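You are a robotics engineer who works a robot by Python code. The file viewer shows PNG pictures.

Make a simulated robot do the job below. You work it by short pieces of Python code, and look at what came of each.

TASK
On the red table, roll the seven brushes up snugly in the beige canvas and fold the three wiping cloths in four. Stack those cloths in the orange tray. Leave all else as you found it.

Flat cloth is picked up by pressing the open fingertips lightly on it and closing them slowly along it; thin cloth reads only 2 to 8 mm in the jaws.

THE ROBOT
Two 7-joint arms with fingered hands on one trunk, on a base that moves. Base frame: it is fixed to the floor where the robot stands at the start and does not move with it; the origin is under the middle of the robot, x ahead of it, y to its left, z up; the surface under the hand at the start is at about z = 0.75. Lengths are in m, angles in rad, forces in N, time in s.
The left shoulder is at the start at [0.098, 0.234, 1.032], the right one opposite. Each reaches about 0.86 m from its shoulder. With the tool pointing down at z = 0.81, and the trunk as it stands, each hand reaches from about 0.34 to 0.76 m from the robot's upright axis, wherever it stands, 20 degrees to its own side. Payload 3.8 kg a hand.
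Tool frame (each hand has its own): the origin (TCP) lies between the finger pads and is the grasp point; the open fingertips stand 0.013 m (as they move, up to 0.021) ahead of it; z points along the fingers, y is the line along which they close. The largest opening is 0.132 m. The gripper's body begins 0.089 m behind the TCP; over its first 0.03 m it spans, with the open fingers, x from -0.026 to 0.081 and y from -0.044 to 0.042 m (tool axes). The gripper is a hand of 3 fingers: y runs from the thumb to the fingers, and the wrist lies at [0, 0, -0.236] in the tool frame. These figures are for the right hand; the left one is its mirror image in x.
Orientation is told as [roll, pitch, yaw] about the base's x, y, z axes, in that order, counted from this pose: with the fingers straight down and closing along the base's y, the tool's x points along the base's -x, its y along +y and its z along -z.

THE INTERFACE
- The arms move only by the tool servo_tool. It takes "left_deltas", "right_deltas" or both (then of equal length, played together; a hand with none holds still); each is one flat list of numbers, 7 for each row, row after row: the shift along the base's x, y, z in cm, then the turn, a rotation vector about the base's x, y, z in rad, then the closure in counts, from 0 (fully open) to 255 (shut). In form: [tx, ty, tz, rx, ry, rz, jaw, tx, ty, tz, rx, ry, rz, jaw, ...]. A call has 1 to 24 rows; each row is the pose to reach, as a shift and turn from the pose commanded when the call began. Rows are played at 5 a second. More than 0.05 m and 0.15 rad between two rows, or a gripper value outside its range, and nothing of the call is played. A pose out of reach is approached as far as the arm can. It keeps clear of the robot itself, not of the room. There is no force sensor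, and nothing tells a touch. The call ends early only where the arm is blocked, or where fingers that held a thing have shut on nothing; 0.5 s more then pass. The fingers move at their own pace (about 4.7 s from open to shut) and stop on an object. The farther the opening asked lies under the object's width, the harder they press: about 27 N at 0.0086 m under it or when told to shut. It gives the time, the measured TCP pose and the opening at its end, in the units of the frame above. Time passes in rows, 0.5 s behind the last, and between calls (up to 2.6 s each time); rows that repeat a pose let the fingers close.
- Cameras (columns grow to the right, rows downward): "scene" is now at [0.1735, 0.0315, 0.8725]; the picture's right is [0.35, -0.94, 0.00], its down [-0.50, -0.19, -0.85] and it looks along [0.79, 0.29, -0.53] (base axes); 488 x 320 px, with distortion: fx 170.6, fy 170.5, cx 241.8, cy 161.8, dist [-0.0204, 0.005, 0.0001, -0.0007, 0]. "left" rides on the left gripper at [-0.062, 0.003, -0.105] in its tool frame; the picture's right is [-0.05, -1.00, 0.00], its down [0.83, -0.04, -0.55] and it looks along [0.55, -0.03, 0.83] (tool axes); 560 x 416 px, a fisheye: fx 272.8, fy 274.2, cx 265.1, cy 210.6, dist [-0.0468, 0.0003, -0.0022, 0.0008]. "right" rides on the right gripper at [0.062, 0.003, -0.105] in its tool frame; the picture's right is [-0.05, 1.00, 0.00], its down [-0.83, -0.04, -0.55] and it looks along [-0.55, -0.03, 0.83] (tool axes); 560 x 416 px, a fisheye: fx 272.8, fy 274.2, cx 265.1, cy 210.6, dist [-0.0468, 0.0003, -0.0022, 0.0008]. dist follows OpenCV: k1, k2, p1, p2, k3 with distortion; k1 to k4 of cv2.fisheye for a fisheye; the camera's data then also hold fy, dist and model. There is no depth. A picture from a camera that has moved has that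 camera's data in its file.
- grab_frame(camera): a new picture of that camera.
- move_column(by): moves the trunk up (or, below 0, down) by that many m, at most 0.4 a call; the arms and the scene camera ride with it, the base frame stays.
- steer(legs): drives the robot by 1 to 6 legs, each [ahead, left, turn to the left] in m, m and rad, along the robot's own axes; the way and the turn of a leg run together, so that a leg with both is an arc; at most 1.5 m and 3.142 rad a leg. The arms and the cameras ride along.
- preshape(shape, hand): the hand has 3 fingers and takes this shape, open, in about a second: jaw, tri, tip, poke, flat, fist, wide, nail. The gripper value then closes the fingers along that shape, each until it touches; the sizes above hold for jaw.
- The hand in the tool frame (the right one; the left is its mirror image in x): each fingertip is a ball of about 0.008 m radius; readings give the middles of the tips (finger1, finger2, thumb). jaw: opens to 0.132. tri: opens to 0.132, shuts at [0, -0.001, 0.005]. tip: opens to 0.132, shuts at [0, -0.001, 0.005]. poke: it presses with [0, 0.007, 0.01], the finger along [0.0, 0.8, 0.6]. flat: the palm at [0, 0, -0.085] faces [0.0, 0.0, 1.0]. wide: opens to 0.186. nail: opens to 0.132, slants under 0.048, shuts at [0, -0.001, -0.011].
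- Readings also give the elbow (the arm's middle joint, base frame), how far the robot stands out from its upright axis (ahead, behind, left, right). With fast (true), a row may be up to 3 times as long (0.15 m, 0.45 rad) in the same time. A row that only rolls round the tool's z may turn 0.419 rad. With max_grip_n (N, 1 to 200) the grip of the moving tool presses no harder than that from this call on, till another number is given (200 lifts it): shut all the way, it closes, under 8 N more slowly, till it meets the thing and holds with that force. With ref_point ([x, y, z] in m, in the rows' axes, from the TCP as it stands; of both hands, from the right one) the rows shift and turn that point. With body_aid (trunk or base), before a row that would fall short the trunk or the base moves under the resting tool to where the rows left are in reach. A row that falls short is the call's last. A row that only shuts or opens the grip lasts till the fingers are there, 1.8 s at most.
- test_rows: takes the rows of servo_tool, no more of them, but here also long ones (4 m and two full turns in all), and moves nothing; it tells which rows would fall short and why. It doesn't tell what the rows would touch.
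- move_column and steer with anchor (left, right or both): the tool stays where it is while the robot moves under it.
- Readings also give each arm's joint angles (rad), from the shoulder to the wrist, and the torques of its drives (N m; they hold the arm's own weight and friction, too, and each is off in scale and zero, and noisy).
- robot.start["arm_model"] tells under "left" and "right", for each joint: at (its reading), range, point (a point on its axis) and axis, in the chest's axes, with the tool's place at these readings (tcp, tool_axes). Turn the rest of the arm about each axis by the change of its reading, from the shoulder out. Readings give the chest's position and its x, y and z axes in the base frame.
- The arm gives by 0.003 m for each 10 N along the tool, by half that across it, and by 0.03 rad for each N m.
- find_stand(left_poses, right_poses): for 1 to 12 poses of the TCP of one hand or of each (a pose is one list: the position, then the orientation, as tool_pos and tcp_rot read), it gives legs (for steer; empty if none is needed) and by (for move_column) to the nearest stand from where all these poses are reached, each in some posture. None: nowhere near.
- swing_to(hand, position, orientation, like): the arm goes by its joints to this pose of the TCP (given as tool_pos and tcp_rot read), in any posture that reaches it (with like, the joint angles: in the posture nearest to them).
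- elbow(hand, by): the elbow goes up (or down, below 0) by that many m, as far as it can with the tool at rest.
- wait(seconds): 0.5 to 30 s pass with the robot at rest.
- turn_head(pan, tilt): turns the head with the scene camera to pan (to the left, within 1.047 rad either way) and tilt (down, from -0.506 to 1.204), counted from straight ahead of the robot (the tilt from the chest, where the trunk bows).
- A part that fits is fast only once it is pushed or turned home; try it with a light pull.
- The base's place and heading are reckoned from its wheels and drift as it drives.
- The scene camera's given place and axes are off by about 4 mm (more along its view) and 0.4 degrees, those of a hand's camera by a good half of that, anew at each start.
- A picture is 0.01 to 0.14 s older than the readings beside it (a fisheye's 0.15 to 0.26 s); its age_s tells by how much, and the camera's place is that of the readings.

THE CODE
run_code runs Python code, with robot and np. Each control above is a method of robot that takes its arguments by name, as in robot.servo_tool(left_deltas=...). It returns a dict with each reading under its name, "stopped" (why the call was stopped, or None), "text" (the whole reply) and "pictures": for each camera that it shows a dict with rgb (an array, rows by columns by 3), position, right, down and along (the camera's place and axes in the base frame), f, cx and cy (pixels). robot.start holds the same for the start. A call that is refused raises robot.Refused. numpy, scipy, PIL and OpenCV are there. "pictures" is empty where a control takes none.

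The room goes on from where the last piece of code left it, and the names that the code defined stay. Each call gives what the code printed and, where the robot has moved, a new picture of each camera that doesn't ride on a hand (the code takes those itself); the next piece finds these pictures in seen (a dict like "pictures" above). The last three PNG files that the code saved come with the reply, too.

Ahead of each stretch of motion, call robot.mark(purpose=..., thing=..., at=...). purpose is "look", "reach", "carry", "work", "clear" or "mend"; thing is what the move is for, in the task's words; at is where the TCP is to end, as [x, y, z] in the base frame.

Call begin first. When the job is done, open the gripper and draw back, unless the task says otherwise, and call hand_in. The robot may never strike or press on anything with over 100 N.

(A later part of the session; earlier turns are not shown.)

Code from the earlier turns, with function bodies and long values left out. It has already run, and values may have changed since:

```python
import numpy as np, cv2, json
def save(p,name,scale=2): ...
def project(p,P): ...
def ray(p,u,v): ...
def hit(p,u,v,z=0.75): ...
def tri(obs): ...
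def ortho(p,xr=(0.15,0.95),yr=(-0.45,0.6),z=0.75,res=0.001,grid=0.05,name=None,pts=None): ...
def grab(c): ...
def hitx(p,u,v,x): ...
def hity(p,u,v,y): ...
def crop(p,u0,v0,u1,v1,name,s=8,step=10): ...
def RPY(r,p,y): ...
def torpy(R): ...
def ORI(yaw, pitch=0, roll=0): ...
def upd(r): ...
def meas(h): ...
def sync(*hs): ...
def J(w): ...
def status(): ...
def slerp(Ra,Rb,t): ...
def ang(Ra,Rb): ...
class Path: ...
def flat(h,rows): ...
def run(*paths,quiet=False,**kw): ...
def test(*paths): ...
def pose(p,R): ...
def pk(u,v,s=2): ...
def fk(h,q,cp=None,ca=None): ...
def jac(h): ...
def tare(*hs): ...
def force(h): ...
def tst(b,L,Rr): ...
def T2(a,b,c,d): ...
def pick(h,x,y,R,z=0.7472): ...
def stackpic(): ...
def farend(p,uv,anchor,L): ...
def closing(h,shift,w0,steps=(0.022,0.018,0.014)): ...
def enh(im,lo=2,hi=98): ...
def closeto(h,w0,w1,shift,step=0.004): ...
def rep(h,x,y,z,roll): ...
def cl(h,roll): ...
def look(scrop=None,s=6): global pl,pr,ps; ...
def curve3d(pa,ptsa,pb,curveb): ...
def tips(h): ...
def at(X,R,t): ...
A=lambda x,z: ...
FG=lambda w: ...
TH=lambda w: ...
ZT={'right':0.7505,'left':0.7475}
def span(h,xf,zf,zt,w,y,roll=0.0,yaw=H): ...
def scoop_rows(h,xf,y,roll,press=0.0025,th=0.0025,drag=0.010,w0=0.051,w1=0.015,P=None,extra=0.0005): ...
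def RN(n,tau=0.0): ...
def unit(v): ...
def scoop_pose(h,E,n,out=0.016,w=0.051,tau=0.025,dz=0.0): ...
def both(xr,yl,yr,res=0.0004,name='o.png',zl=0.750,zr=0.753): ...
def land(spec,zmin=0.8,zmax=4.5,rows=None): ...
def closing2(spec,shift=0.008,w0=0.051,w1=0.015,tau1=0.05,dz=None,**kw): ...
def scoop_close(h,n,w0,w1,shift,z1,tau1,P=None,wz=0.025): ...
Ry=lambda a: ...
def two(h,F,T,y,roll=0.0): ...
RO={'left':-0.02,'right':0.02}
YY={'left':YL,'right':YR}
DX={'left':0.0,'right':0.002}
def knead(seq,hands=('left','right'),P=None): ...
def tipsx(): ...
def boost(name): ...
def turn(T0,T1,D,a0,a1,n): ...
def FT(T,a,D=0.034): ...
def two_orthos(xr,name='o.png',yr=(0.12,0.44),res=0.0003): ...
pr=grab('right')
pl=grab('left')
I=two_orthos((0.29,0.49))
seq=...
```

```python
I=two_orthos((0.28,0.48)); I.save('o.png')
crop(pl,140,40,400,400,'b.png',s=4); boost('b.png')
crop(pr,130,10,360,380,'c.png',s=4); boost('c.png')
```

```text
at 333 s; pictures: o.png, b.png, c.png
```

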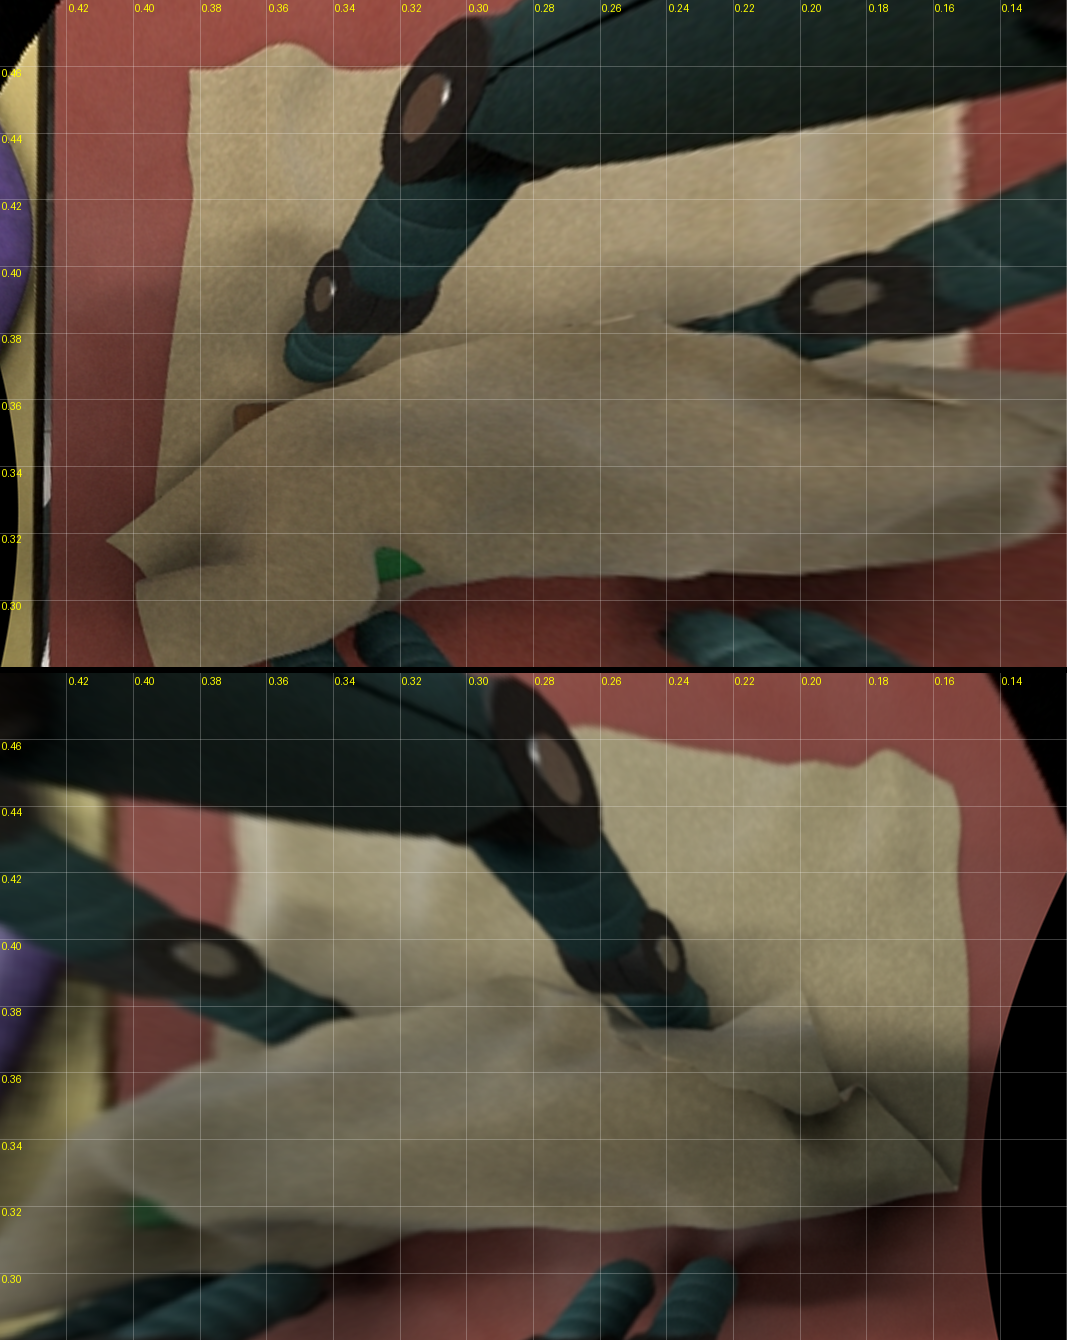

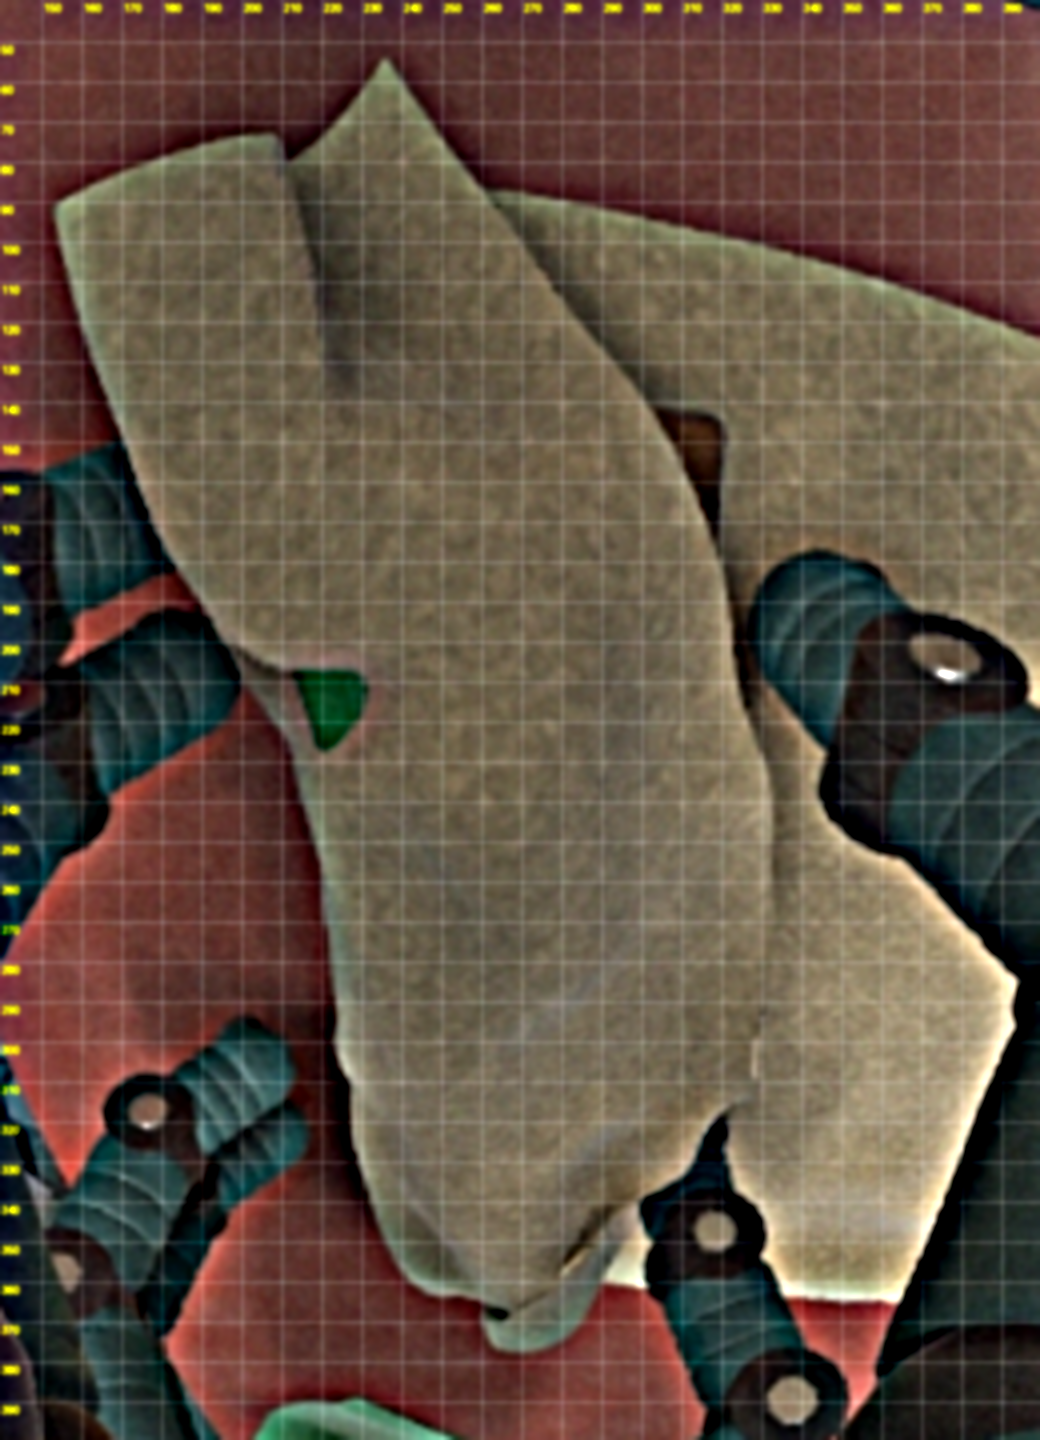

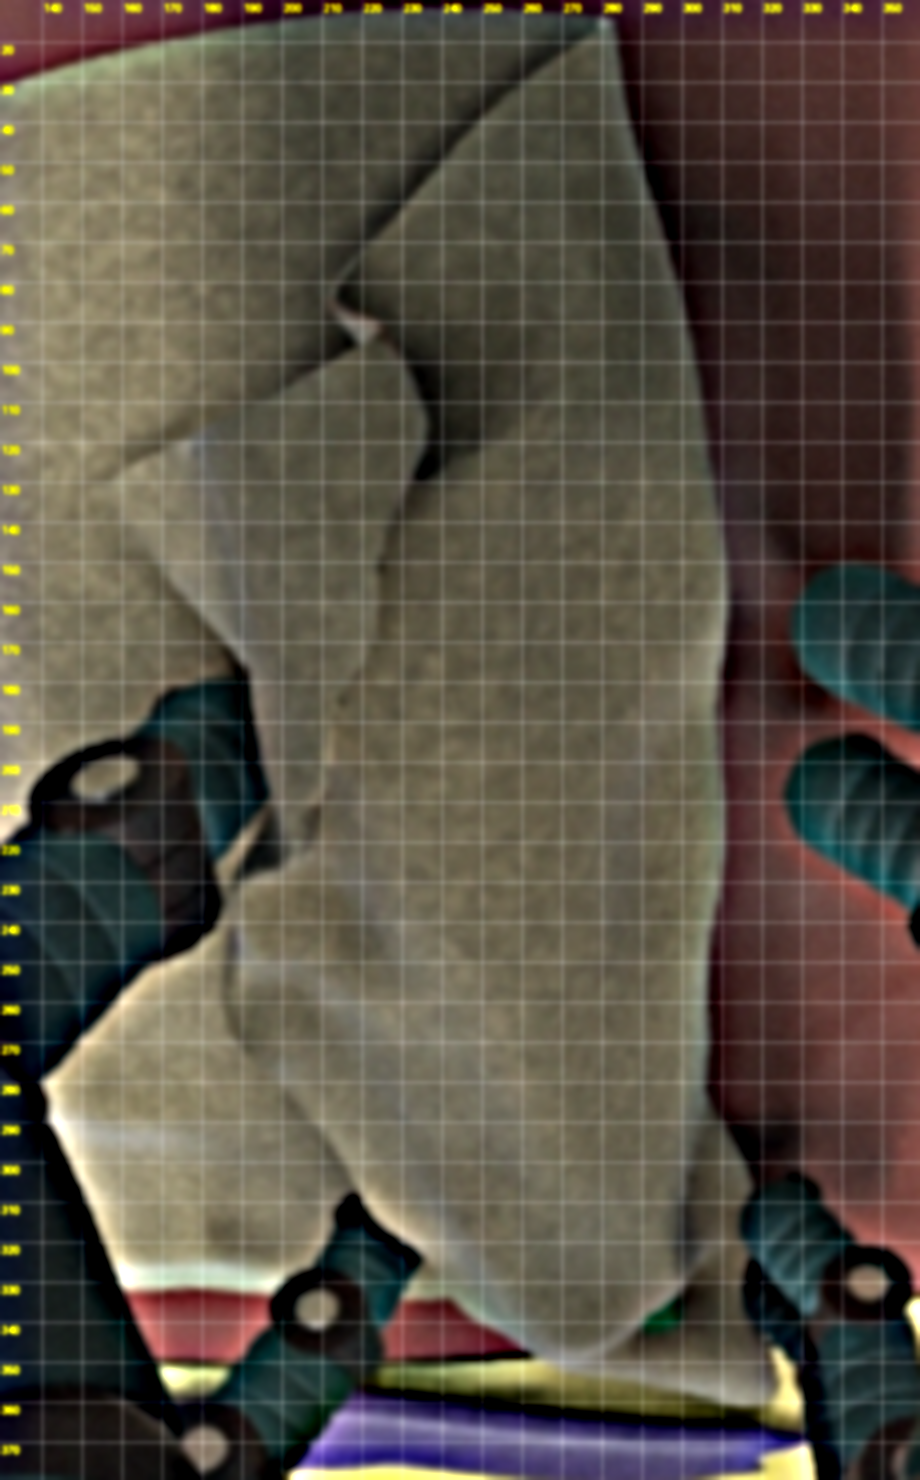

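```python
robot.mark(purpose='work',thing='beige canvas with the seven brushes',at=[0.345,0.348,0.764])
seq=[({'left':(0.298,0.0125),'right':(0.298,0.0125)},{'left':(0.374,0.006),'right':(0.373,0.006)},2),
     ({'left':(0.316,0.0125),'right':(0.316,0.0125)},{'left':(0.376,0.006),'right':(0.373,0.006)},7)]
run(*knead(seq),quiet=True,max_grip_n=6); tipsx()
look((130,160,330,270))
```

```text
left F 0.3146 0.0141 T 0.3738 0.0086
right F 0.317 0.0147 T 0.3773 0.0085
at 335 s; pictures: scene, r.png, l.png, a.png
```

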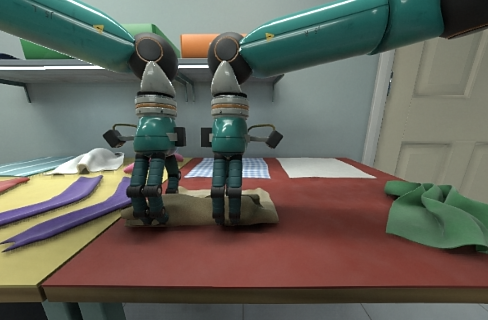

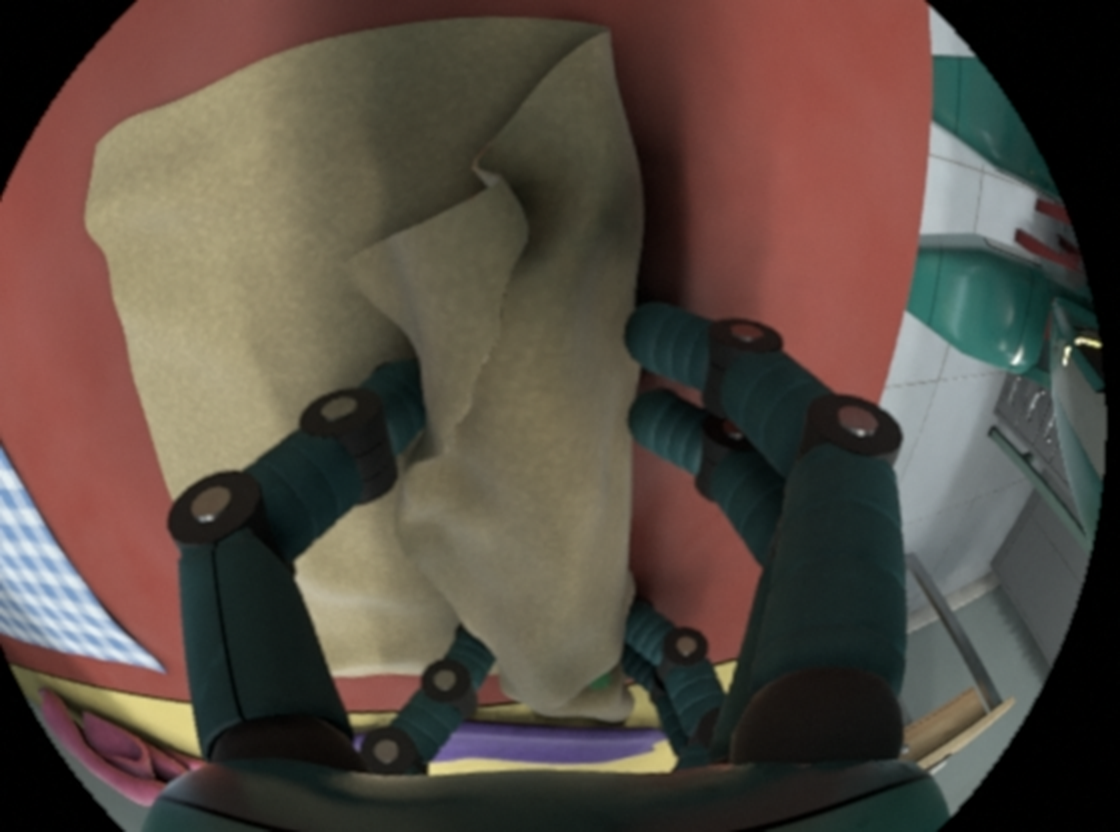

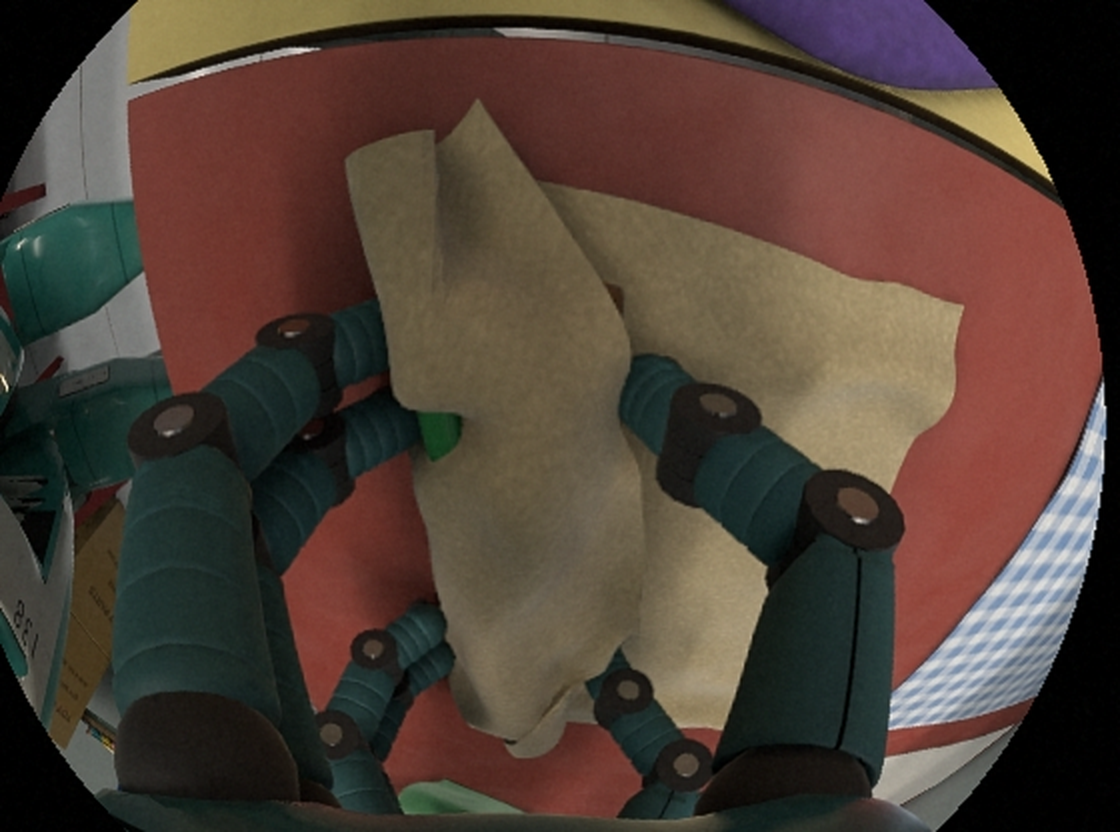

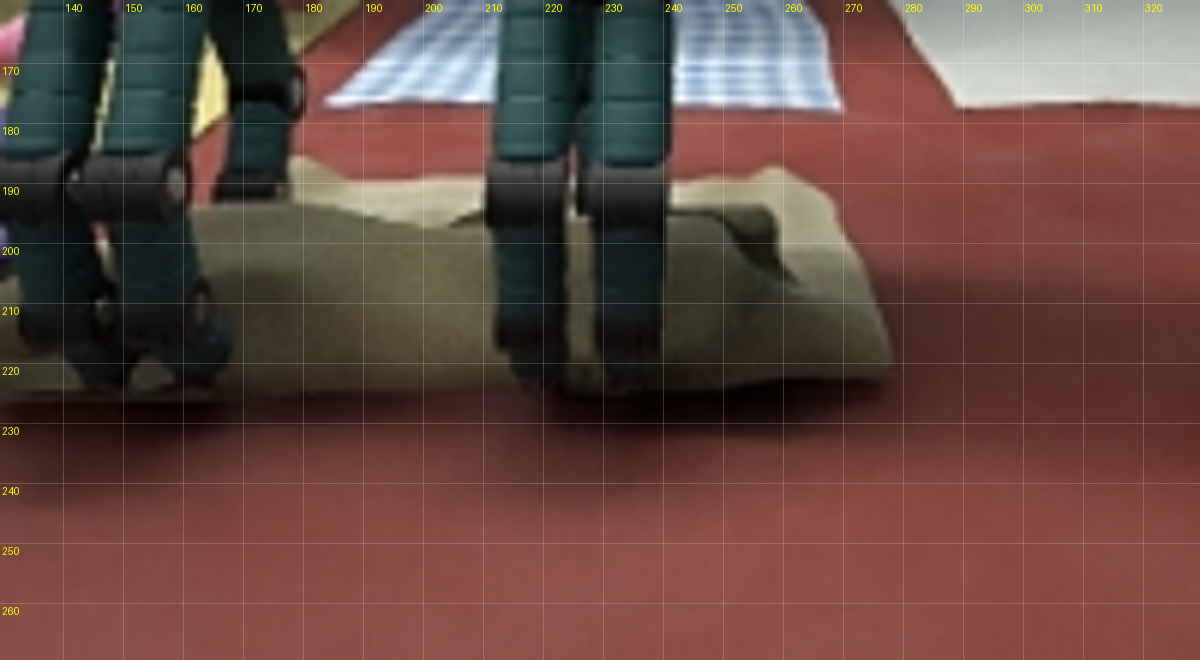

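```python
def kn2(h,seq,P=None):
    """seq of (F,T,y,roll,rows)"""
    Q=P or Path(h); p,R,j=Q.p,Q.R,Q.j; w=0.132*(1-j/255); f=p+R@FG(w); t=p+R@TH(w)
    s0=np.array([f[0]-DX[h],f[2]-ZT[h],t[0]-DX[h],t[2]-ZT[h],f[1],RO[h]])
    for F,T,y,ro,n in seq:
        s1=np.array([*F,*T,y,ro],float)
        for i in range(1,n+1):
            s=s0+(s1-s0)*i/n
            Q.to(*two(h,(s[0]+DX[h],s[1]),(s[2]+DX[h],s[3]),s[4],s[5]),n=1)
        s0=s1
    Q.end=(s0[4],s0[5]); return Q
def go(*Qs,**kw):
    r=run(*Qs,quiet=True,**kw)
    for Q in Qs:
        if hasattr(Q,'end'): YY[Q.h],RO[Q.h]=Q.end
    tipsx(); return r
Q=kn2('left',[((0.313,0.019),(0.380,0.0155),0.347,-0.05,2),((0.309,0.019),(0.399,0.015),0.335,-0.14,4),((0.309,0.018),(0.399,0.0135),0.303,-0.26,3),((0.311,0.016),(0.380,0.0125),0.303,-0.26,5)])
print(test(Q))
```

```text
every row is in reach
left fingertips at the last pose, as now bent (base frame): [[0.315, 0.315, 0.759], [0.315, 0.292, 0.765], [0.374, 0.302, 0.759]]
{'stopped': None, 'text': 'every row is in reach\nleft fingertips at the last pose, as now bent (base frame): [[0.315, 0.315, 0.759], [0.315, 0.292, 0.765], [0.374, 0.302, 0.759]]', 'every row is in reach': '', 'left fingertips at the last pose, as now bent (base frame)': [[0.315, 0.315, 0.759], [0.315, 0.292, 0.765], [0.374, 0.302, 0.759]], 'pictures': {}}
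at 335 s; pictures: scene
```

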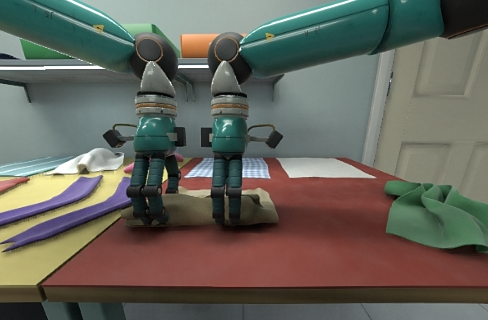

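```python
robot.mark(purpose='work',thing='beige canvas',at=[0.345,0.303,0.767])
go(Q)
look((130,160,330,270))
```

```text
left F 0.3106 0.0146 T 0.3794 0.0109
right F 0.3177 0.0148 T 0.378 0.0086
at 338 s; pictures: scene, r.png, l.png, a.png
```

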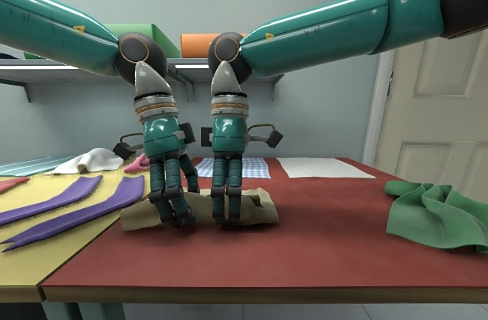

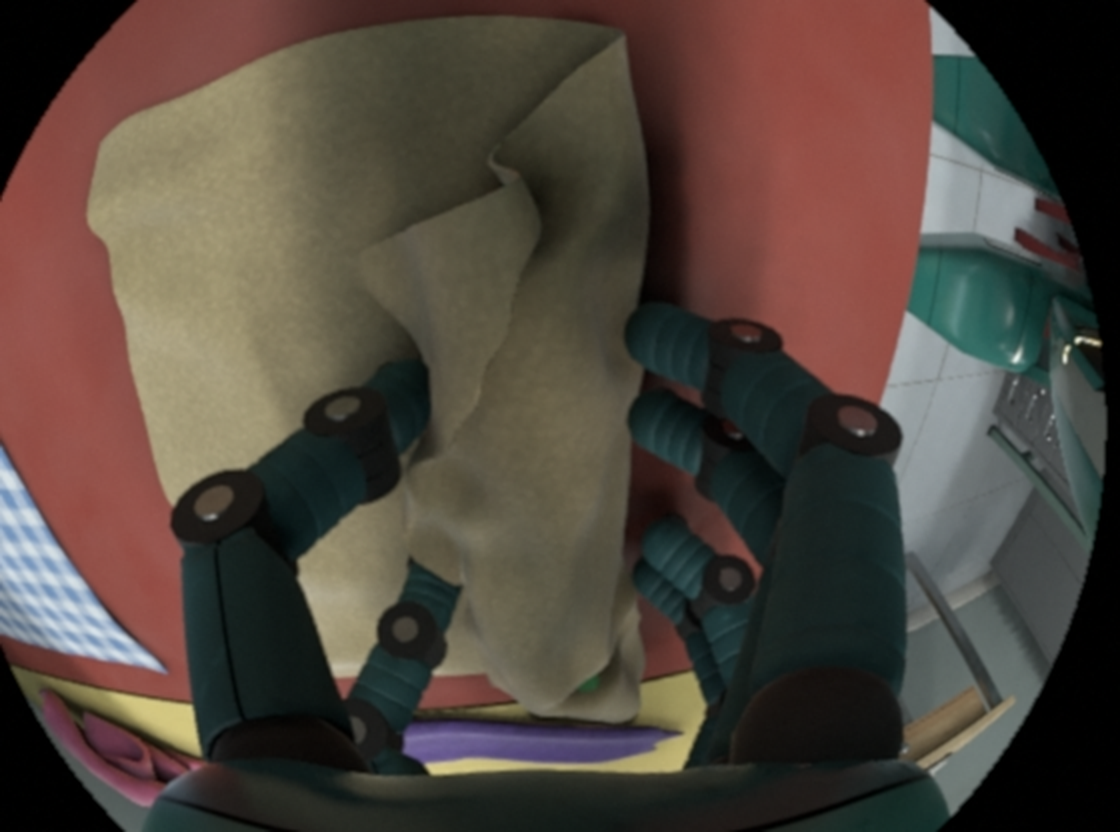

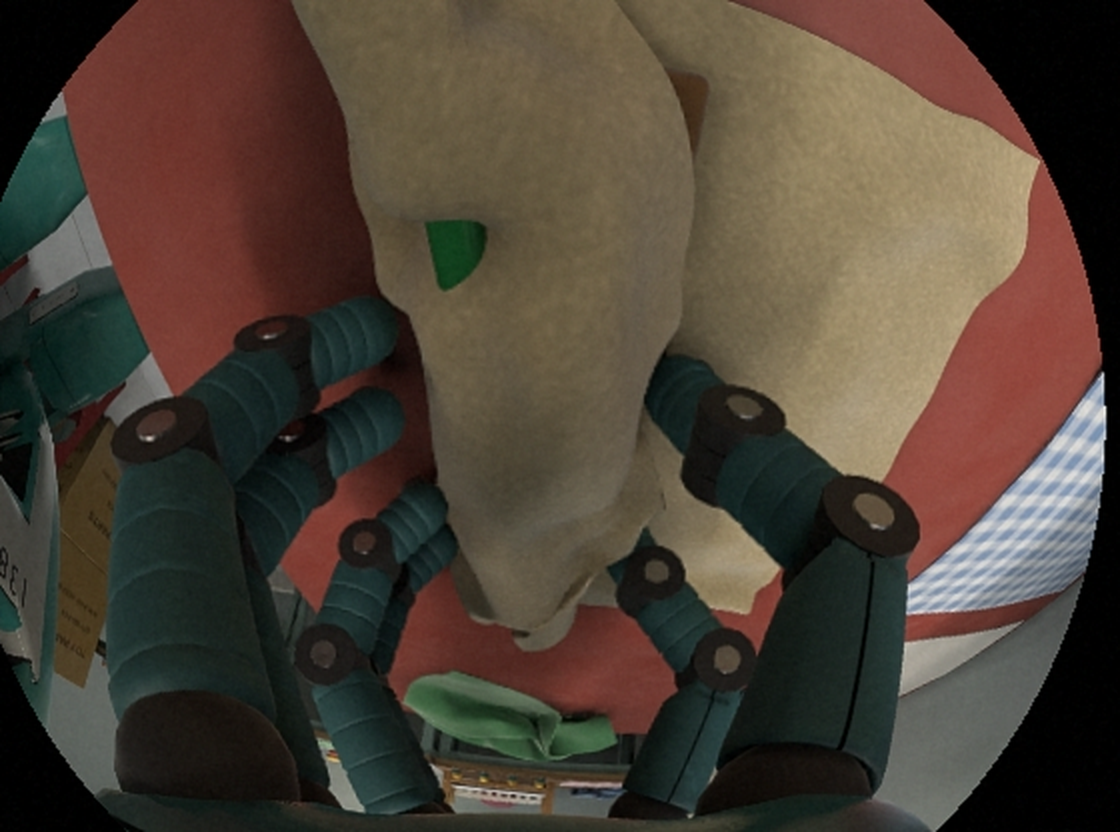

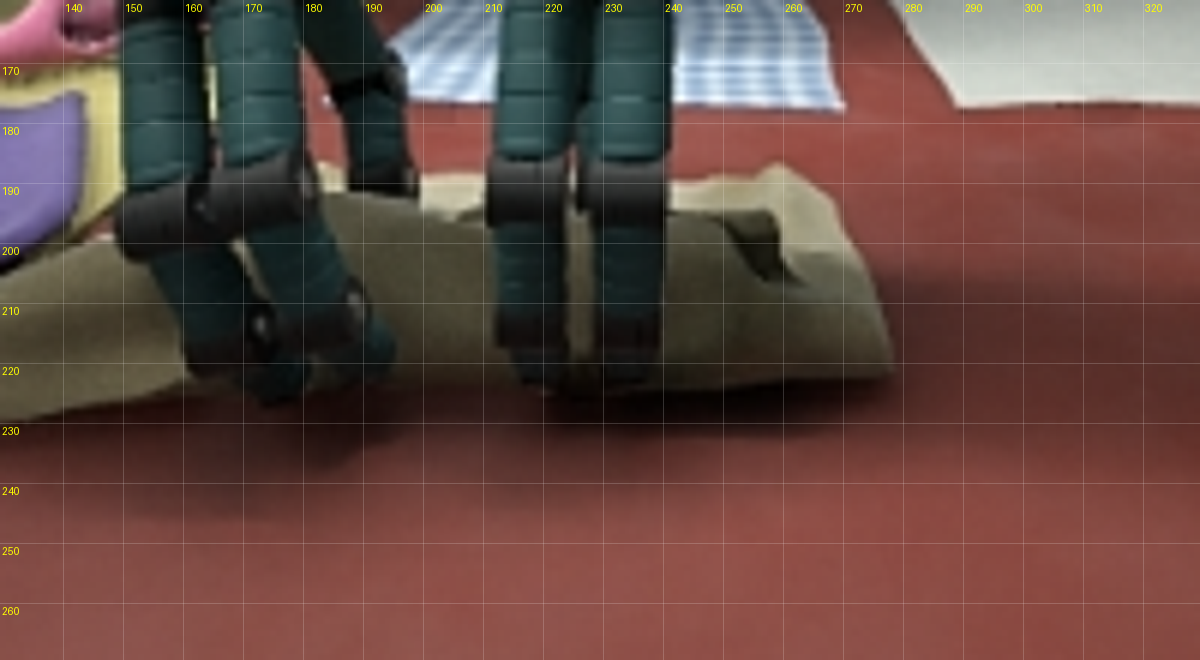

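```python
robot.mark(purpose='work',thing='beige canvas with the seven brushes',at=[0.352,0.303,0.770])
def arc(T0,T1,D0,D1,a0,a1,y,ro,n):
    out=[]
    for i in range(1,n+1):
        f=i/n; a=a0+(a1-a0)*f; D=D0+(D1-D0)*f; T=np.array(T0)*(1-f)+np.array(T1)*f
        out.append(((T[0]-D*np.cos(a),T[1]+D*np.sin(a)),tuple(T),y,ro,1))
    return out
QL=kn2('left',[((0.314,0.0145),(0.374,0.012),0.303,-0.26,2),((0.316,0.014),(0.374,0.0065),0.303,-0.26,2)]+arc((0.374,0.0065),(0.374,0.0065),0.0585,0.053,0.13,0.50,0.303,-0.26,9))
QR=kn2('right',[((0.316,0.0125),(0.373,0.0065),0.234,0.02,4)]+arc((0.373,0.0065),(0.373,0.0065),0.0575,0.052,0.11,0.50,0.234,0.02,9))
go(QL,QR,max_grip_n=6)
look((130,160,330,270))
```

```text
left F 0.3268 0.0323 T 0.3744 0.0073
right F 0.3314 0.0329 T 0.3757 0.0084
at 342 s; pictures: scene, r.png, l.png, a.png
```

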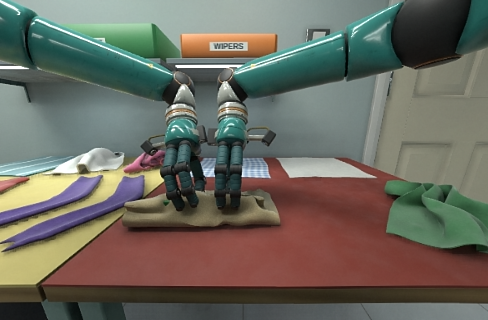

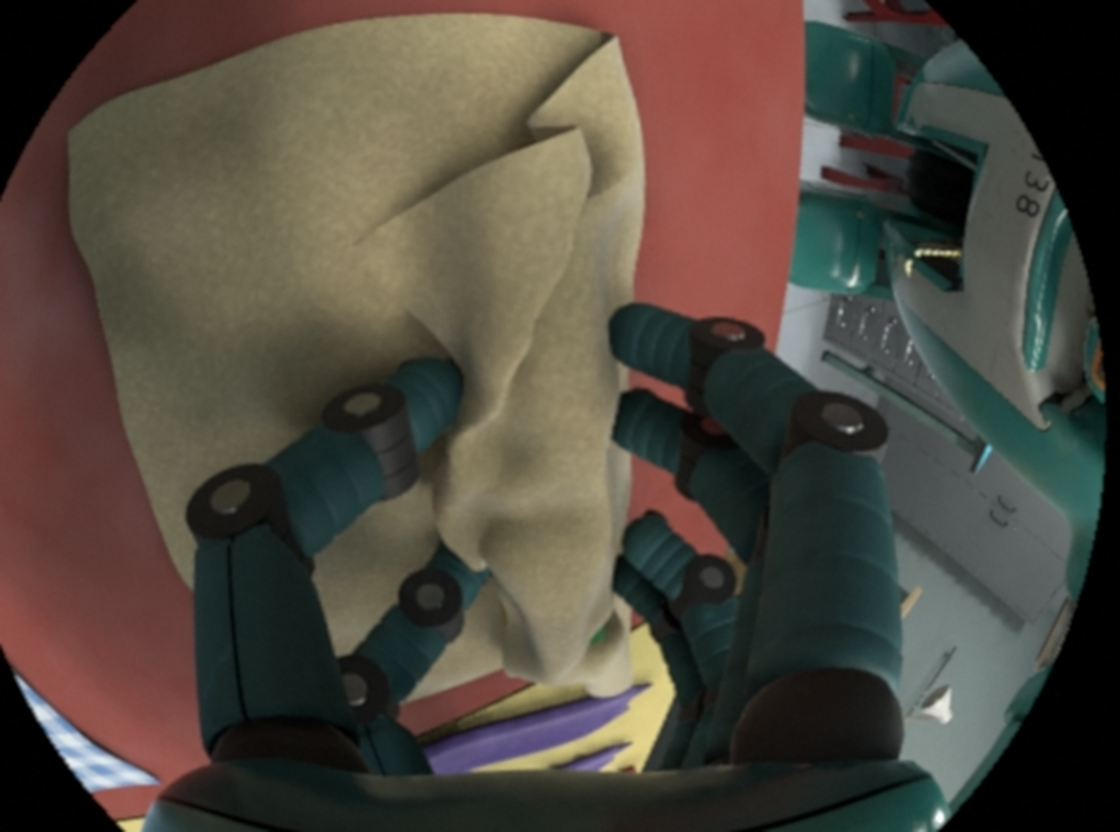

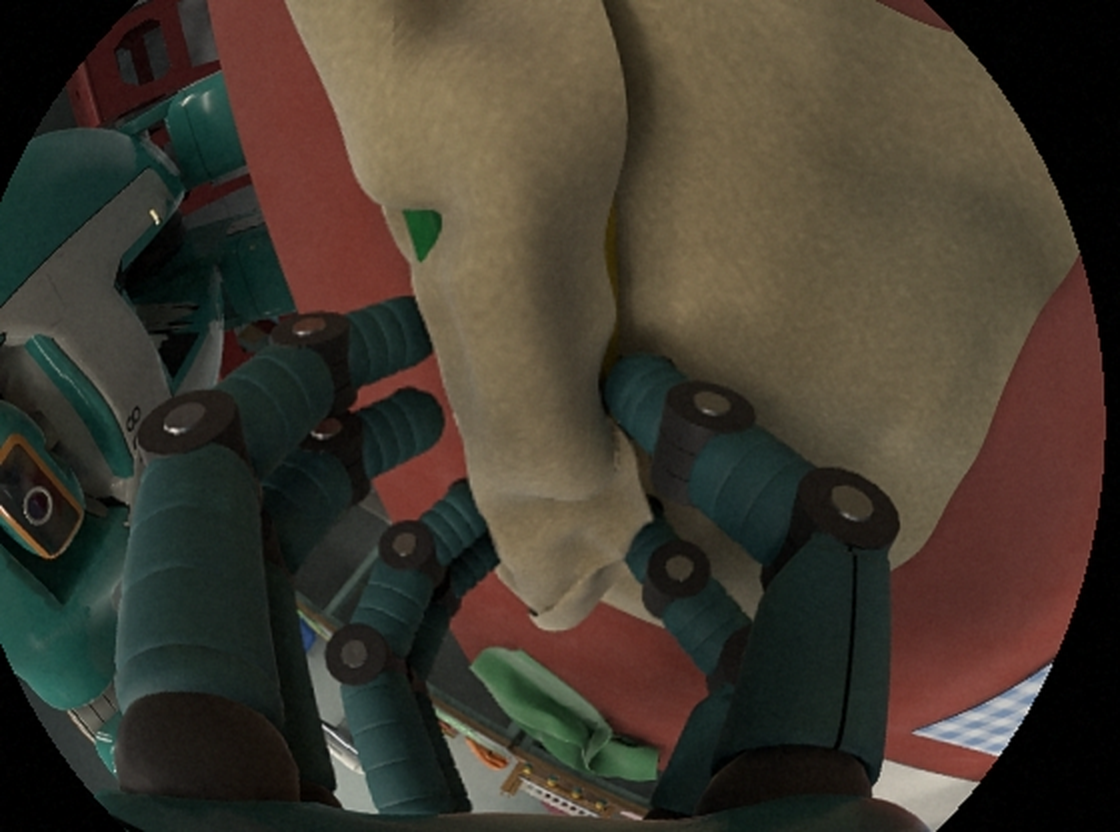

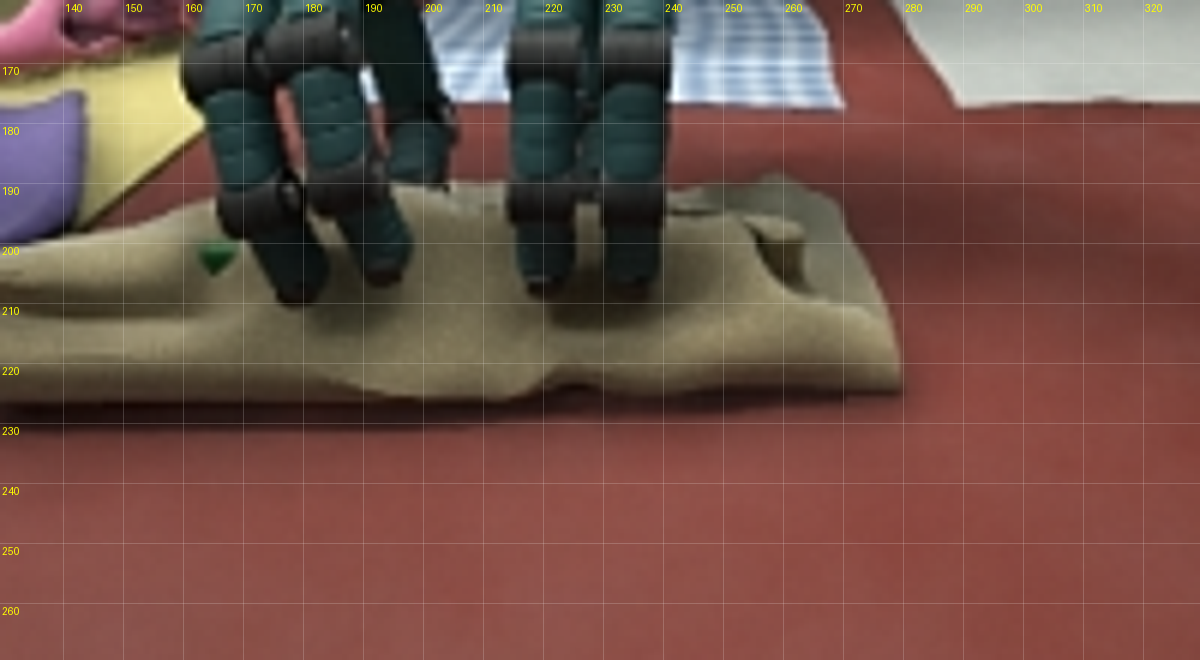

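```python
robot.mark(purpose='mend',thing='beige canvas with the seven brushes',at=[0.347,0.303,0.765])
QL=kn2('left',[((0.305,0.026),(0.374,0.0075),0.303,-0.26,4),((0.303,0.0135),(0.374,0.0070),0.303,-0.26,2),((0.324,0.0135),(0.374,0.0065),0.303,-0.26,7)])
QR=kn2('right',[((0.305,0.026),(0.373,0.0075),0.234,0.02,4),((0.303,0.0115),(0.373,0.0070),0.234,0.02,2),((0.323,0.0115),(0.373,0.0065),0.234,0.02,7)])
go(QL,QR,max_grip_n=8); status()
look((130,160,330,270))
```

```text
left F 0.3239 0.017 T 0.3774 0.0105
right F 0.3218 0.0126 T 0.3793 0.0083
left pos [0.3504 0.3033 0.7647] err [ 1.1 -0.   2.5] z [-0.17 -0.26 -0.95] y [-0.99  0.05  0.16] w 0.0398 q [ 2.02  1.11 -1.6   1.92 -1.27  1.09  1.1 ] elb [0.269, 0.6241, 1.0749]
right pos [0.351  0.2346 0.7654] err [0.9 0.6 1.1] z [-0.12  0.02 -0.99] y [-0.99 -0.01  0.12] w 0.0434 q [ 2.09  0.67 -1.52  1.68 -1.4   1.35  1.43] elb [0.3201, -0.057, 1.0611]
t 344.9 base [-0.0994, 0.2149, 0.002] chest [-0.0494, 0.215, 1.0386] stopped None
at 345 s; pictures: scene, r.png, l.png, a.png
```

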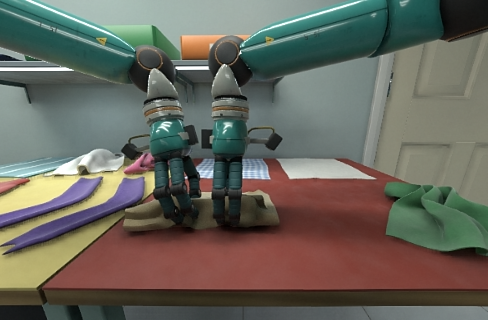

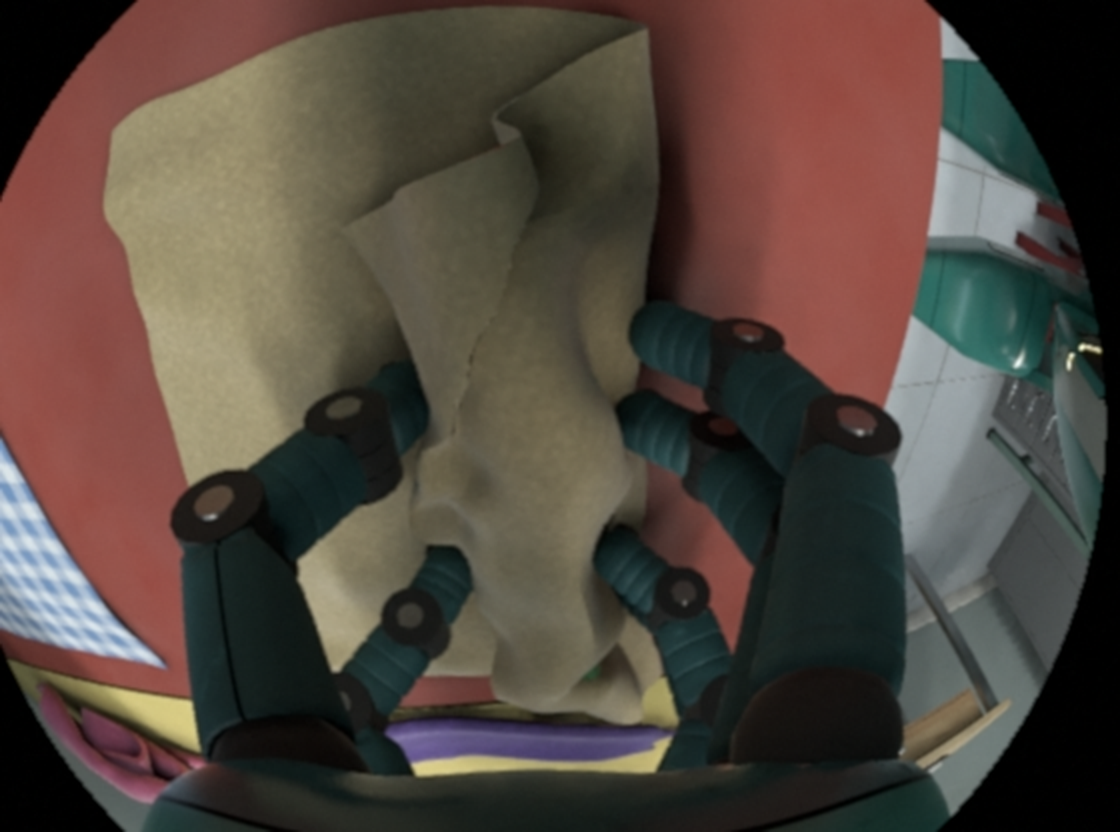

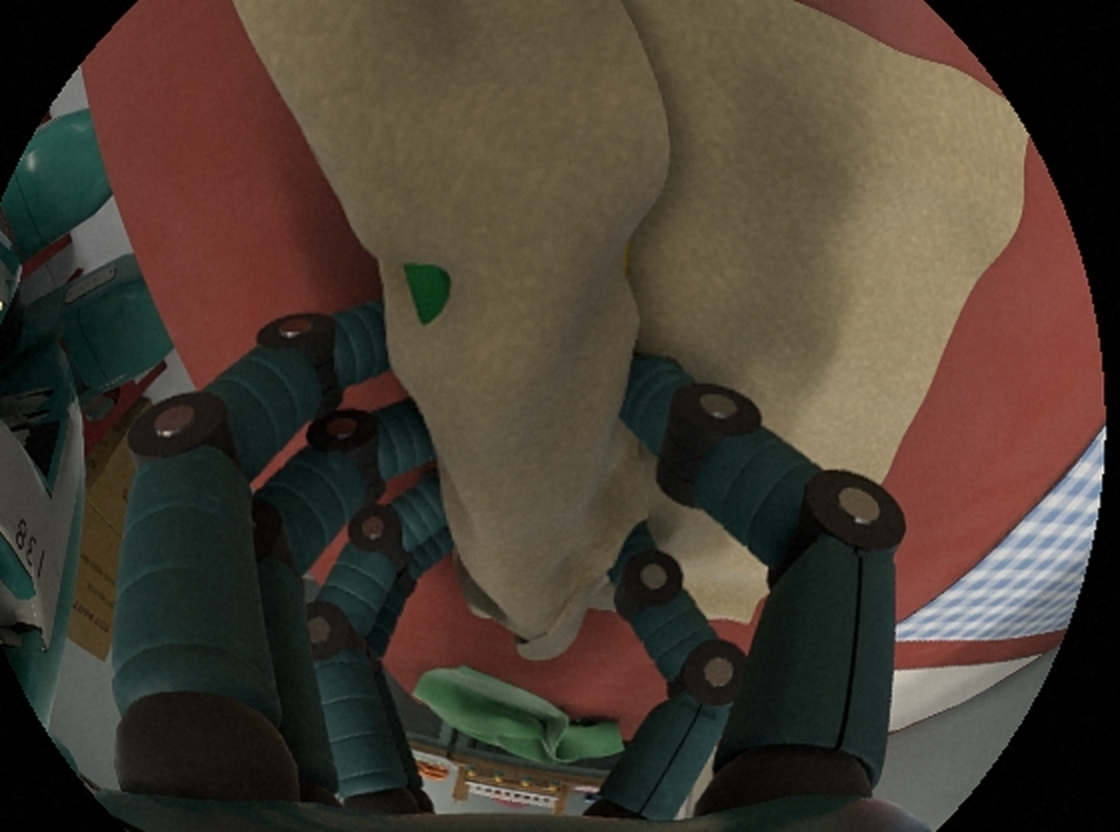

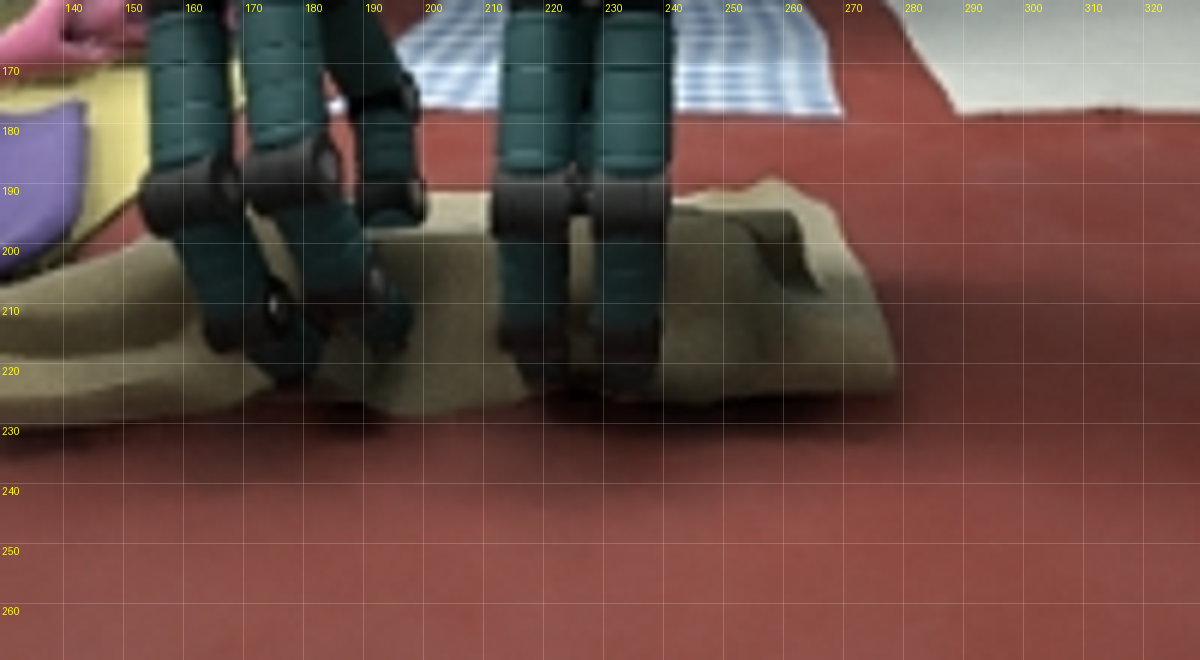

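```python
robot.mark(purpose='work',thing='beige canvas',at=[0.342,0.315,0.768])
QL=kn2('left',[((0.312,0.0205),(0.380,0.0155),0.303,-0.26,3),((0.306,0.0195),(0.392,0.0150),0.315,-0.22,4)])
QR=kn2('right',[((0.306,0.0165),(0.375,0.0070),0.234,0.02,4),((0.296,0.0165),(0.375,0.0065),0.234,0.02,3)])
go(QL,QR,max_grip_n=8)
look((130,160,330,270))
```

```text
left F 0.3062 0.0183 T 0.3909 0.0135
right F 0.2984 0.0178 T 0.3769 0.0078
at 347 s; pictures: scene, r.png, l.png, a.png
```

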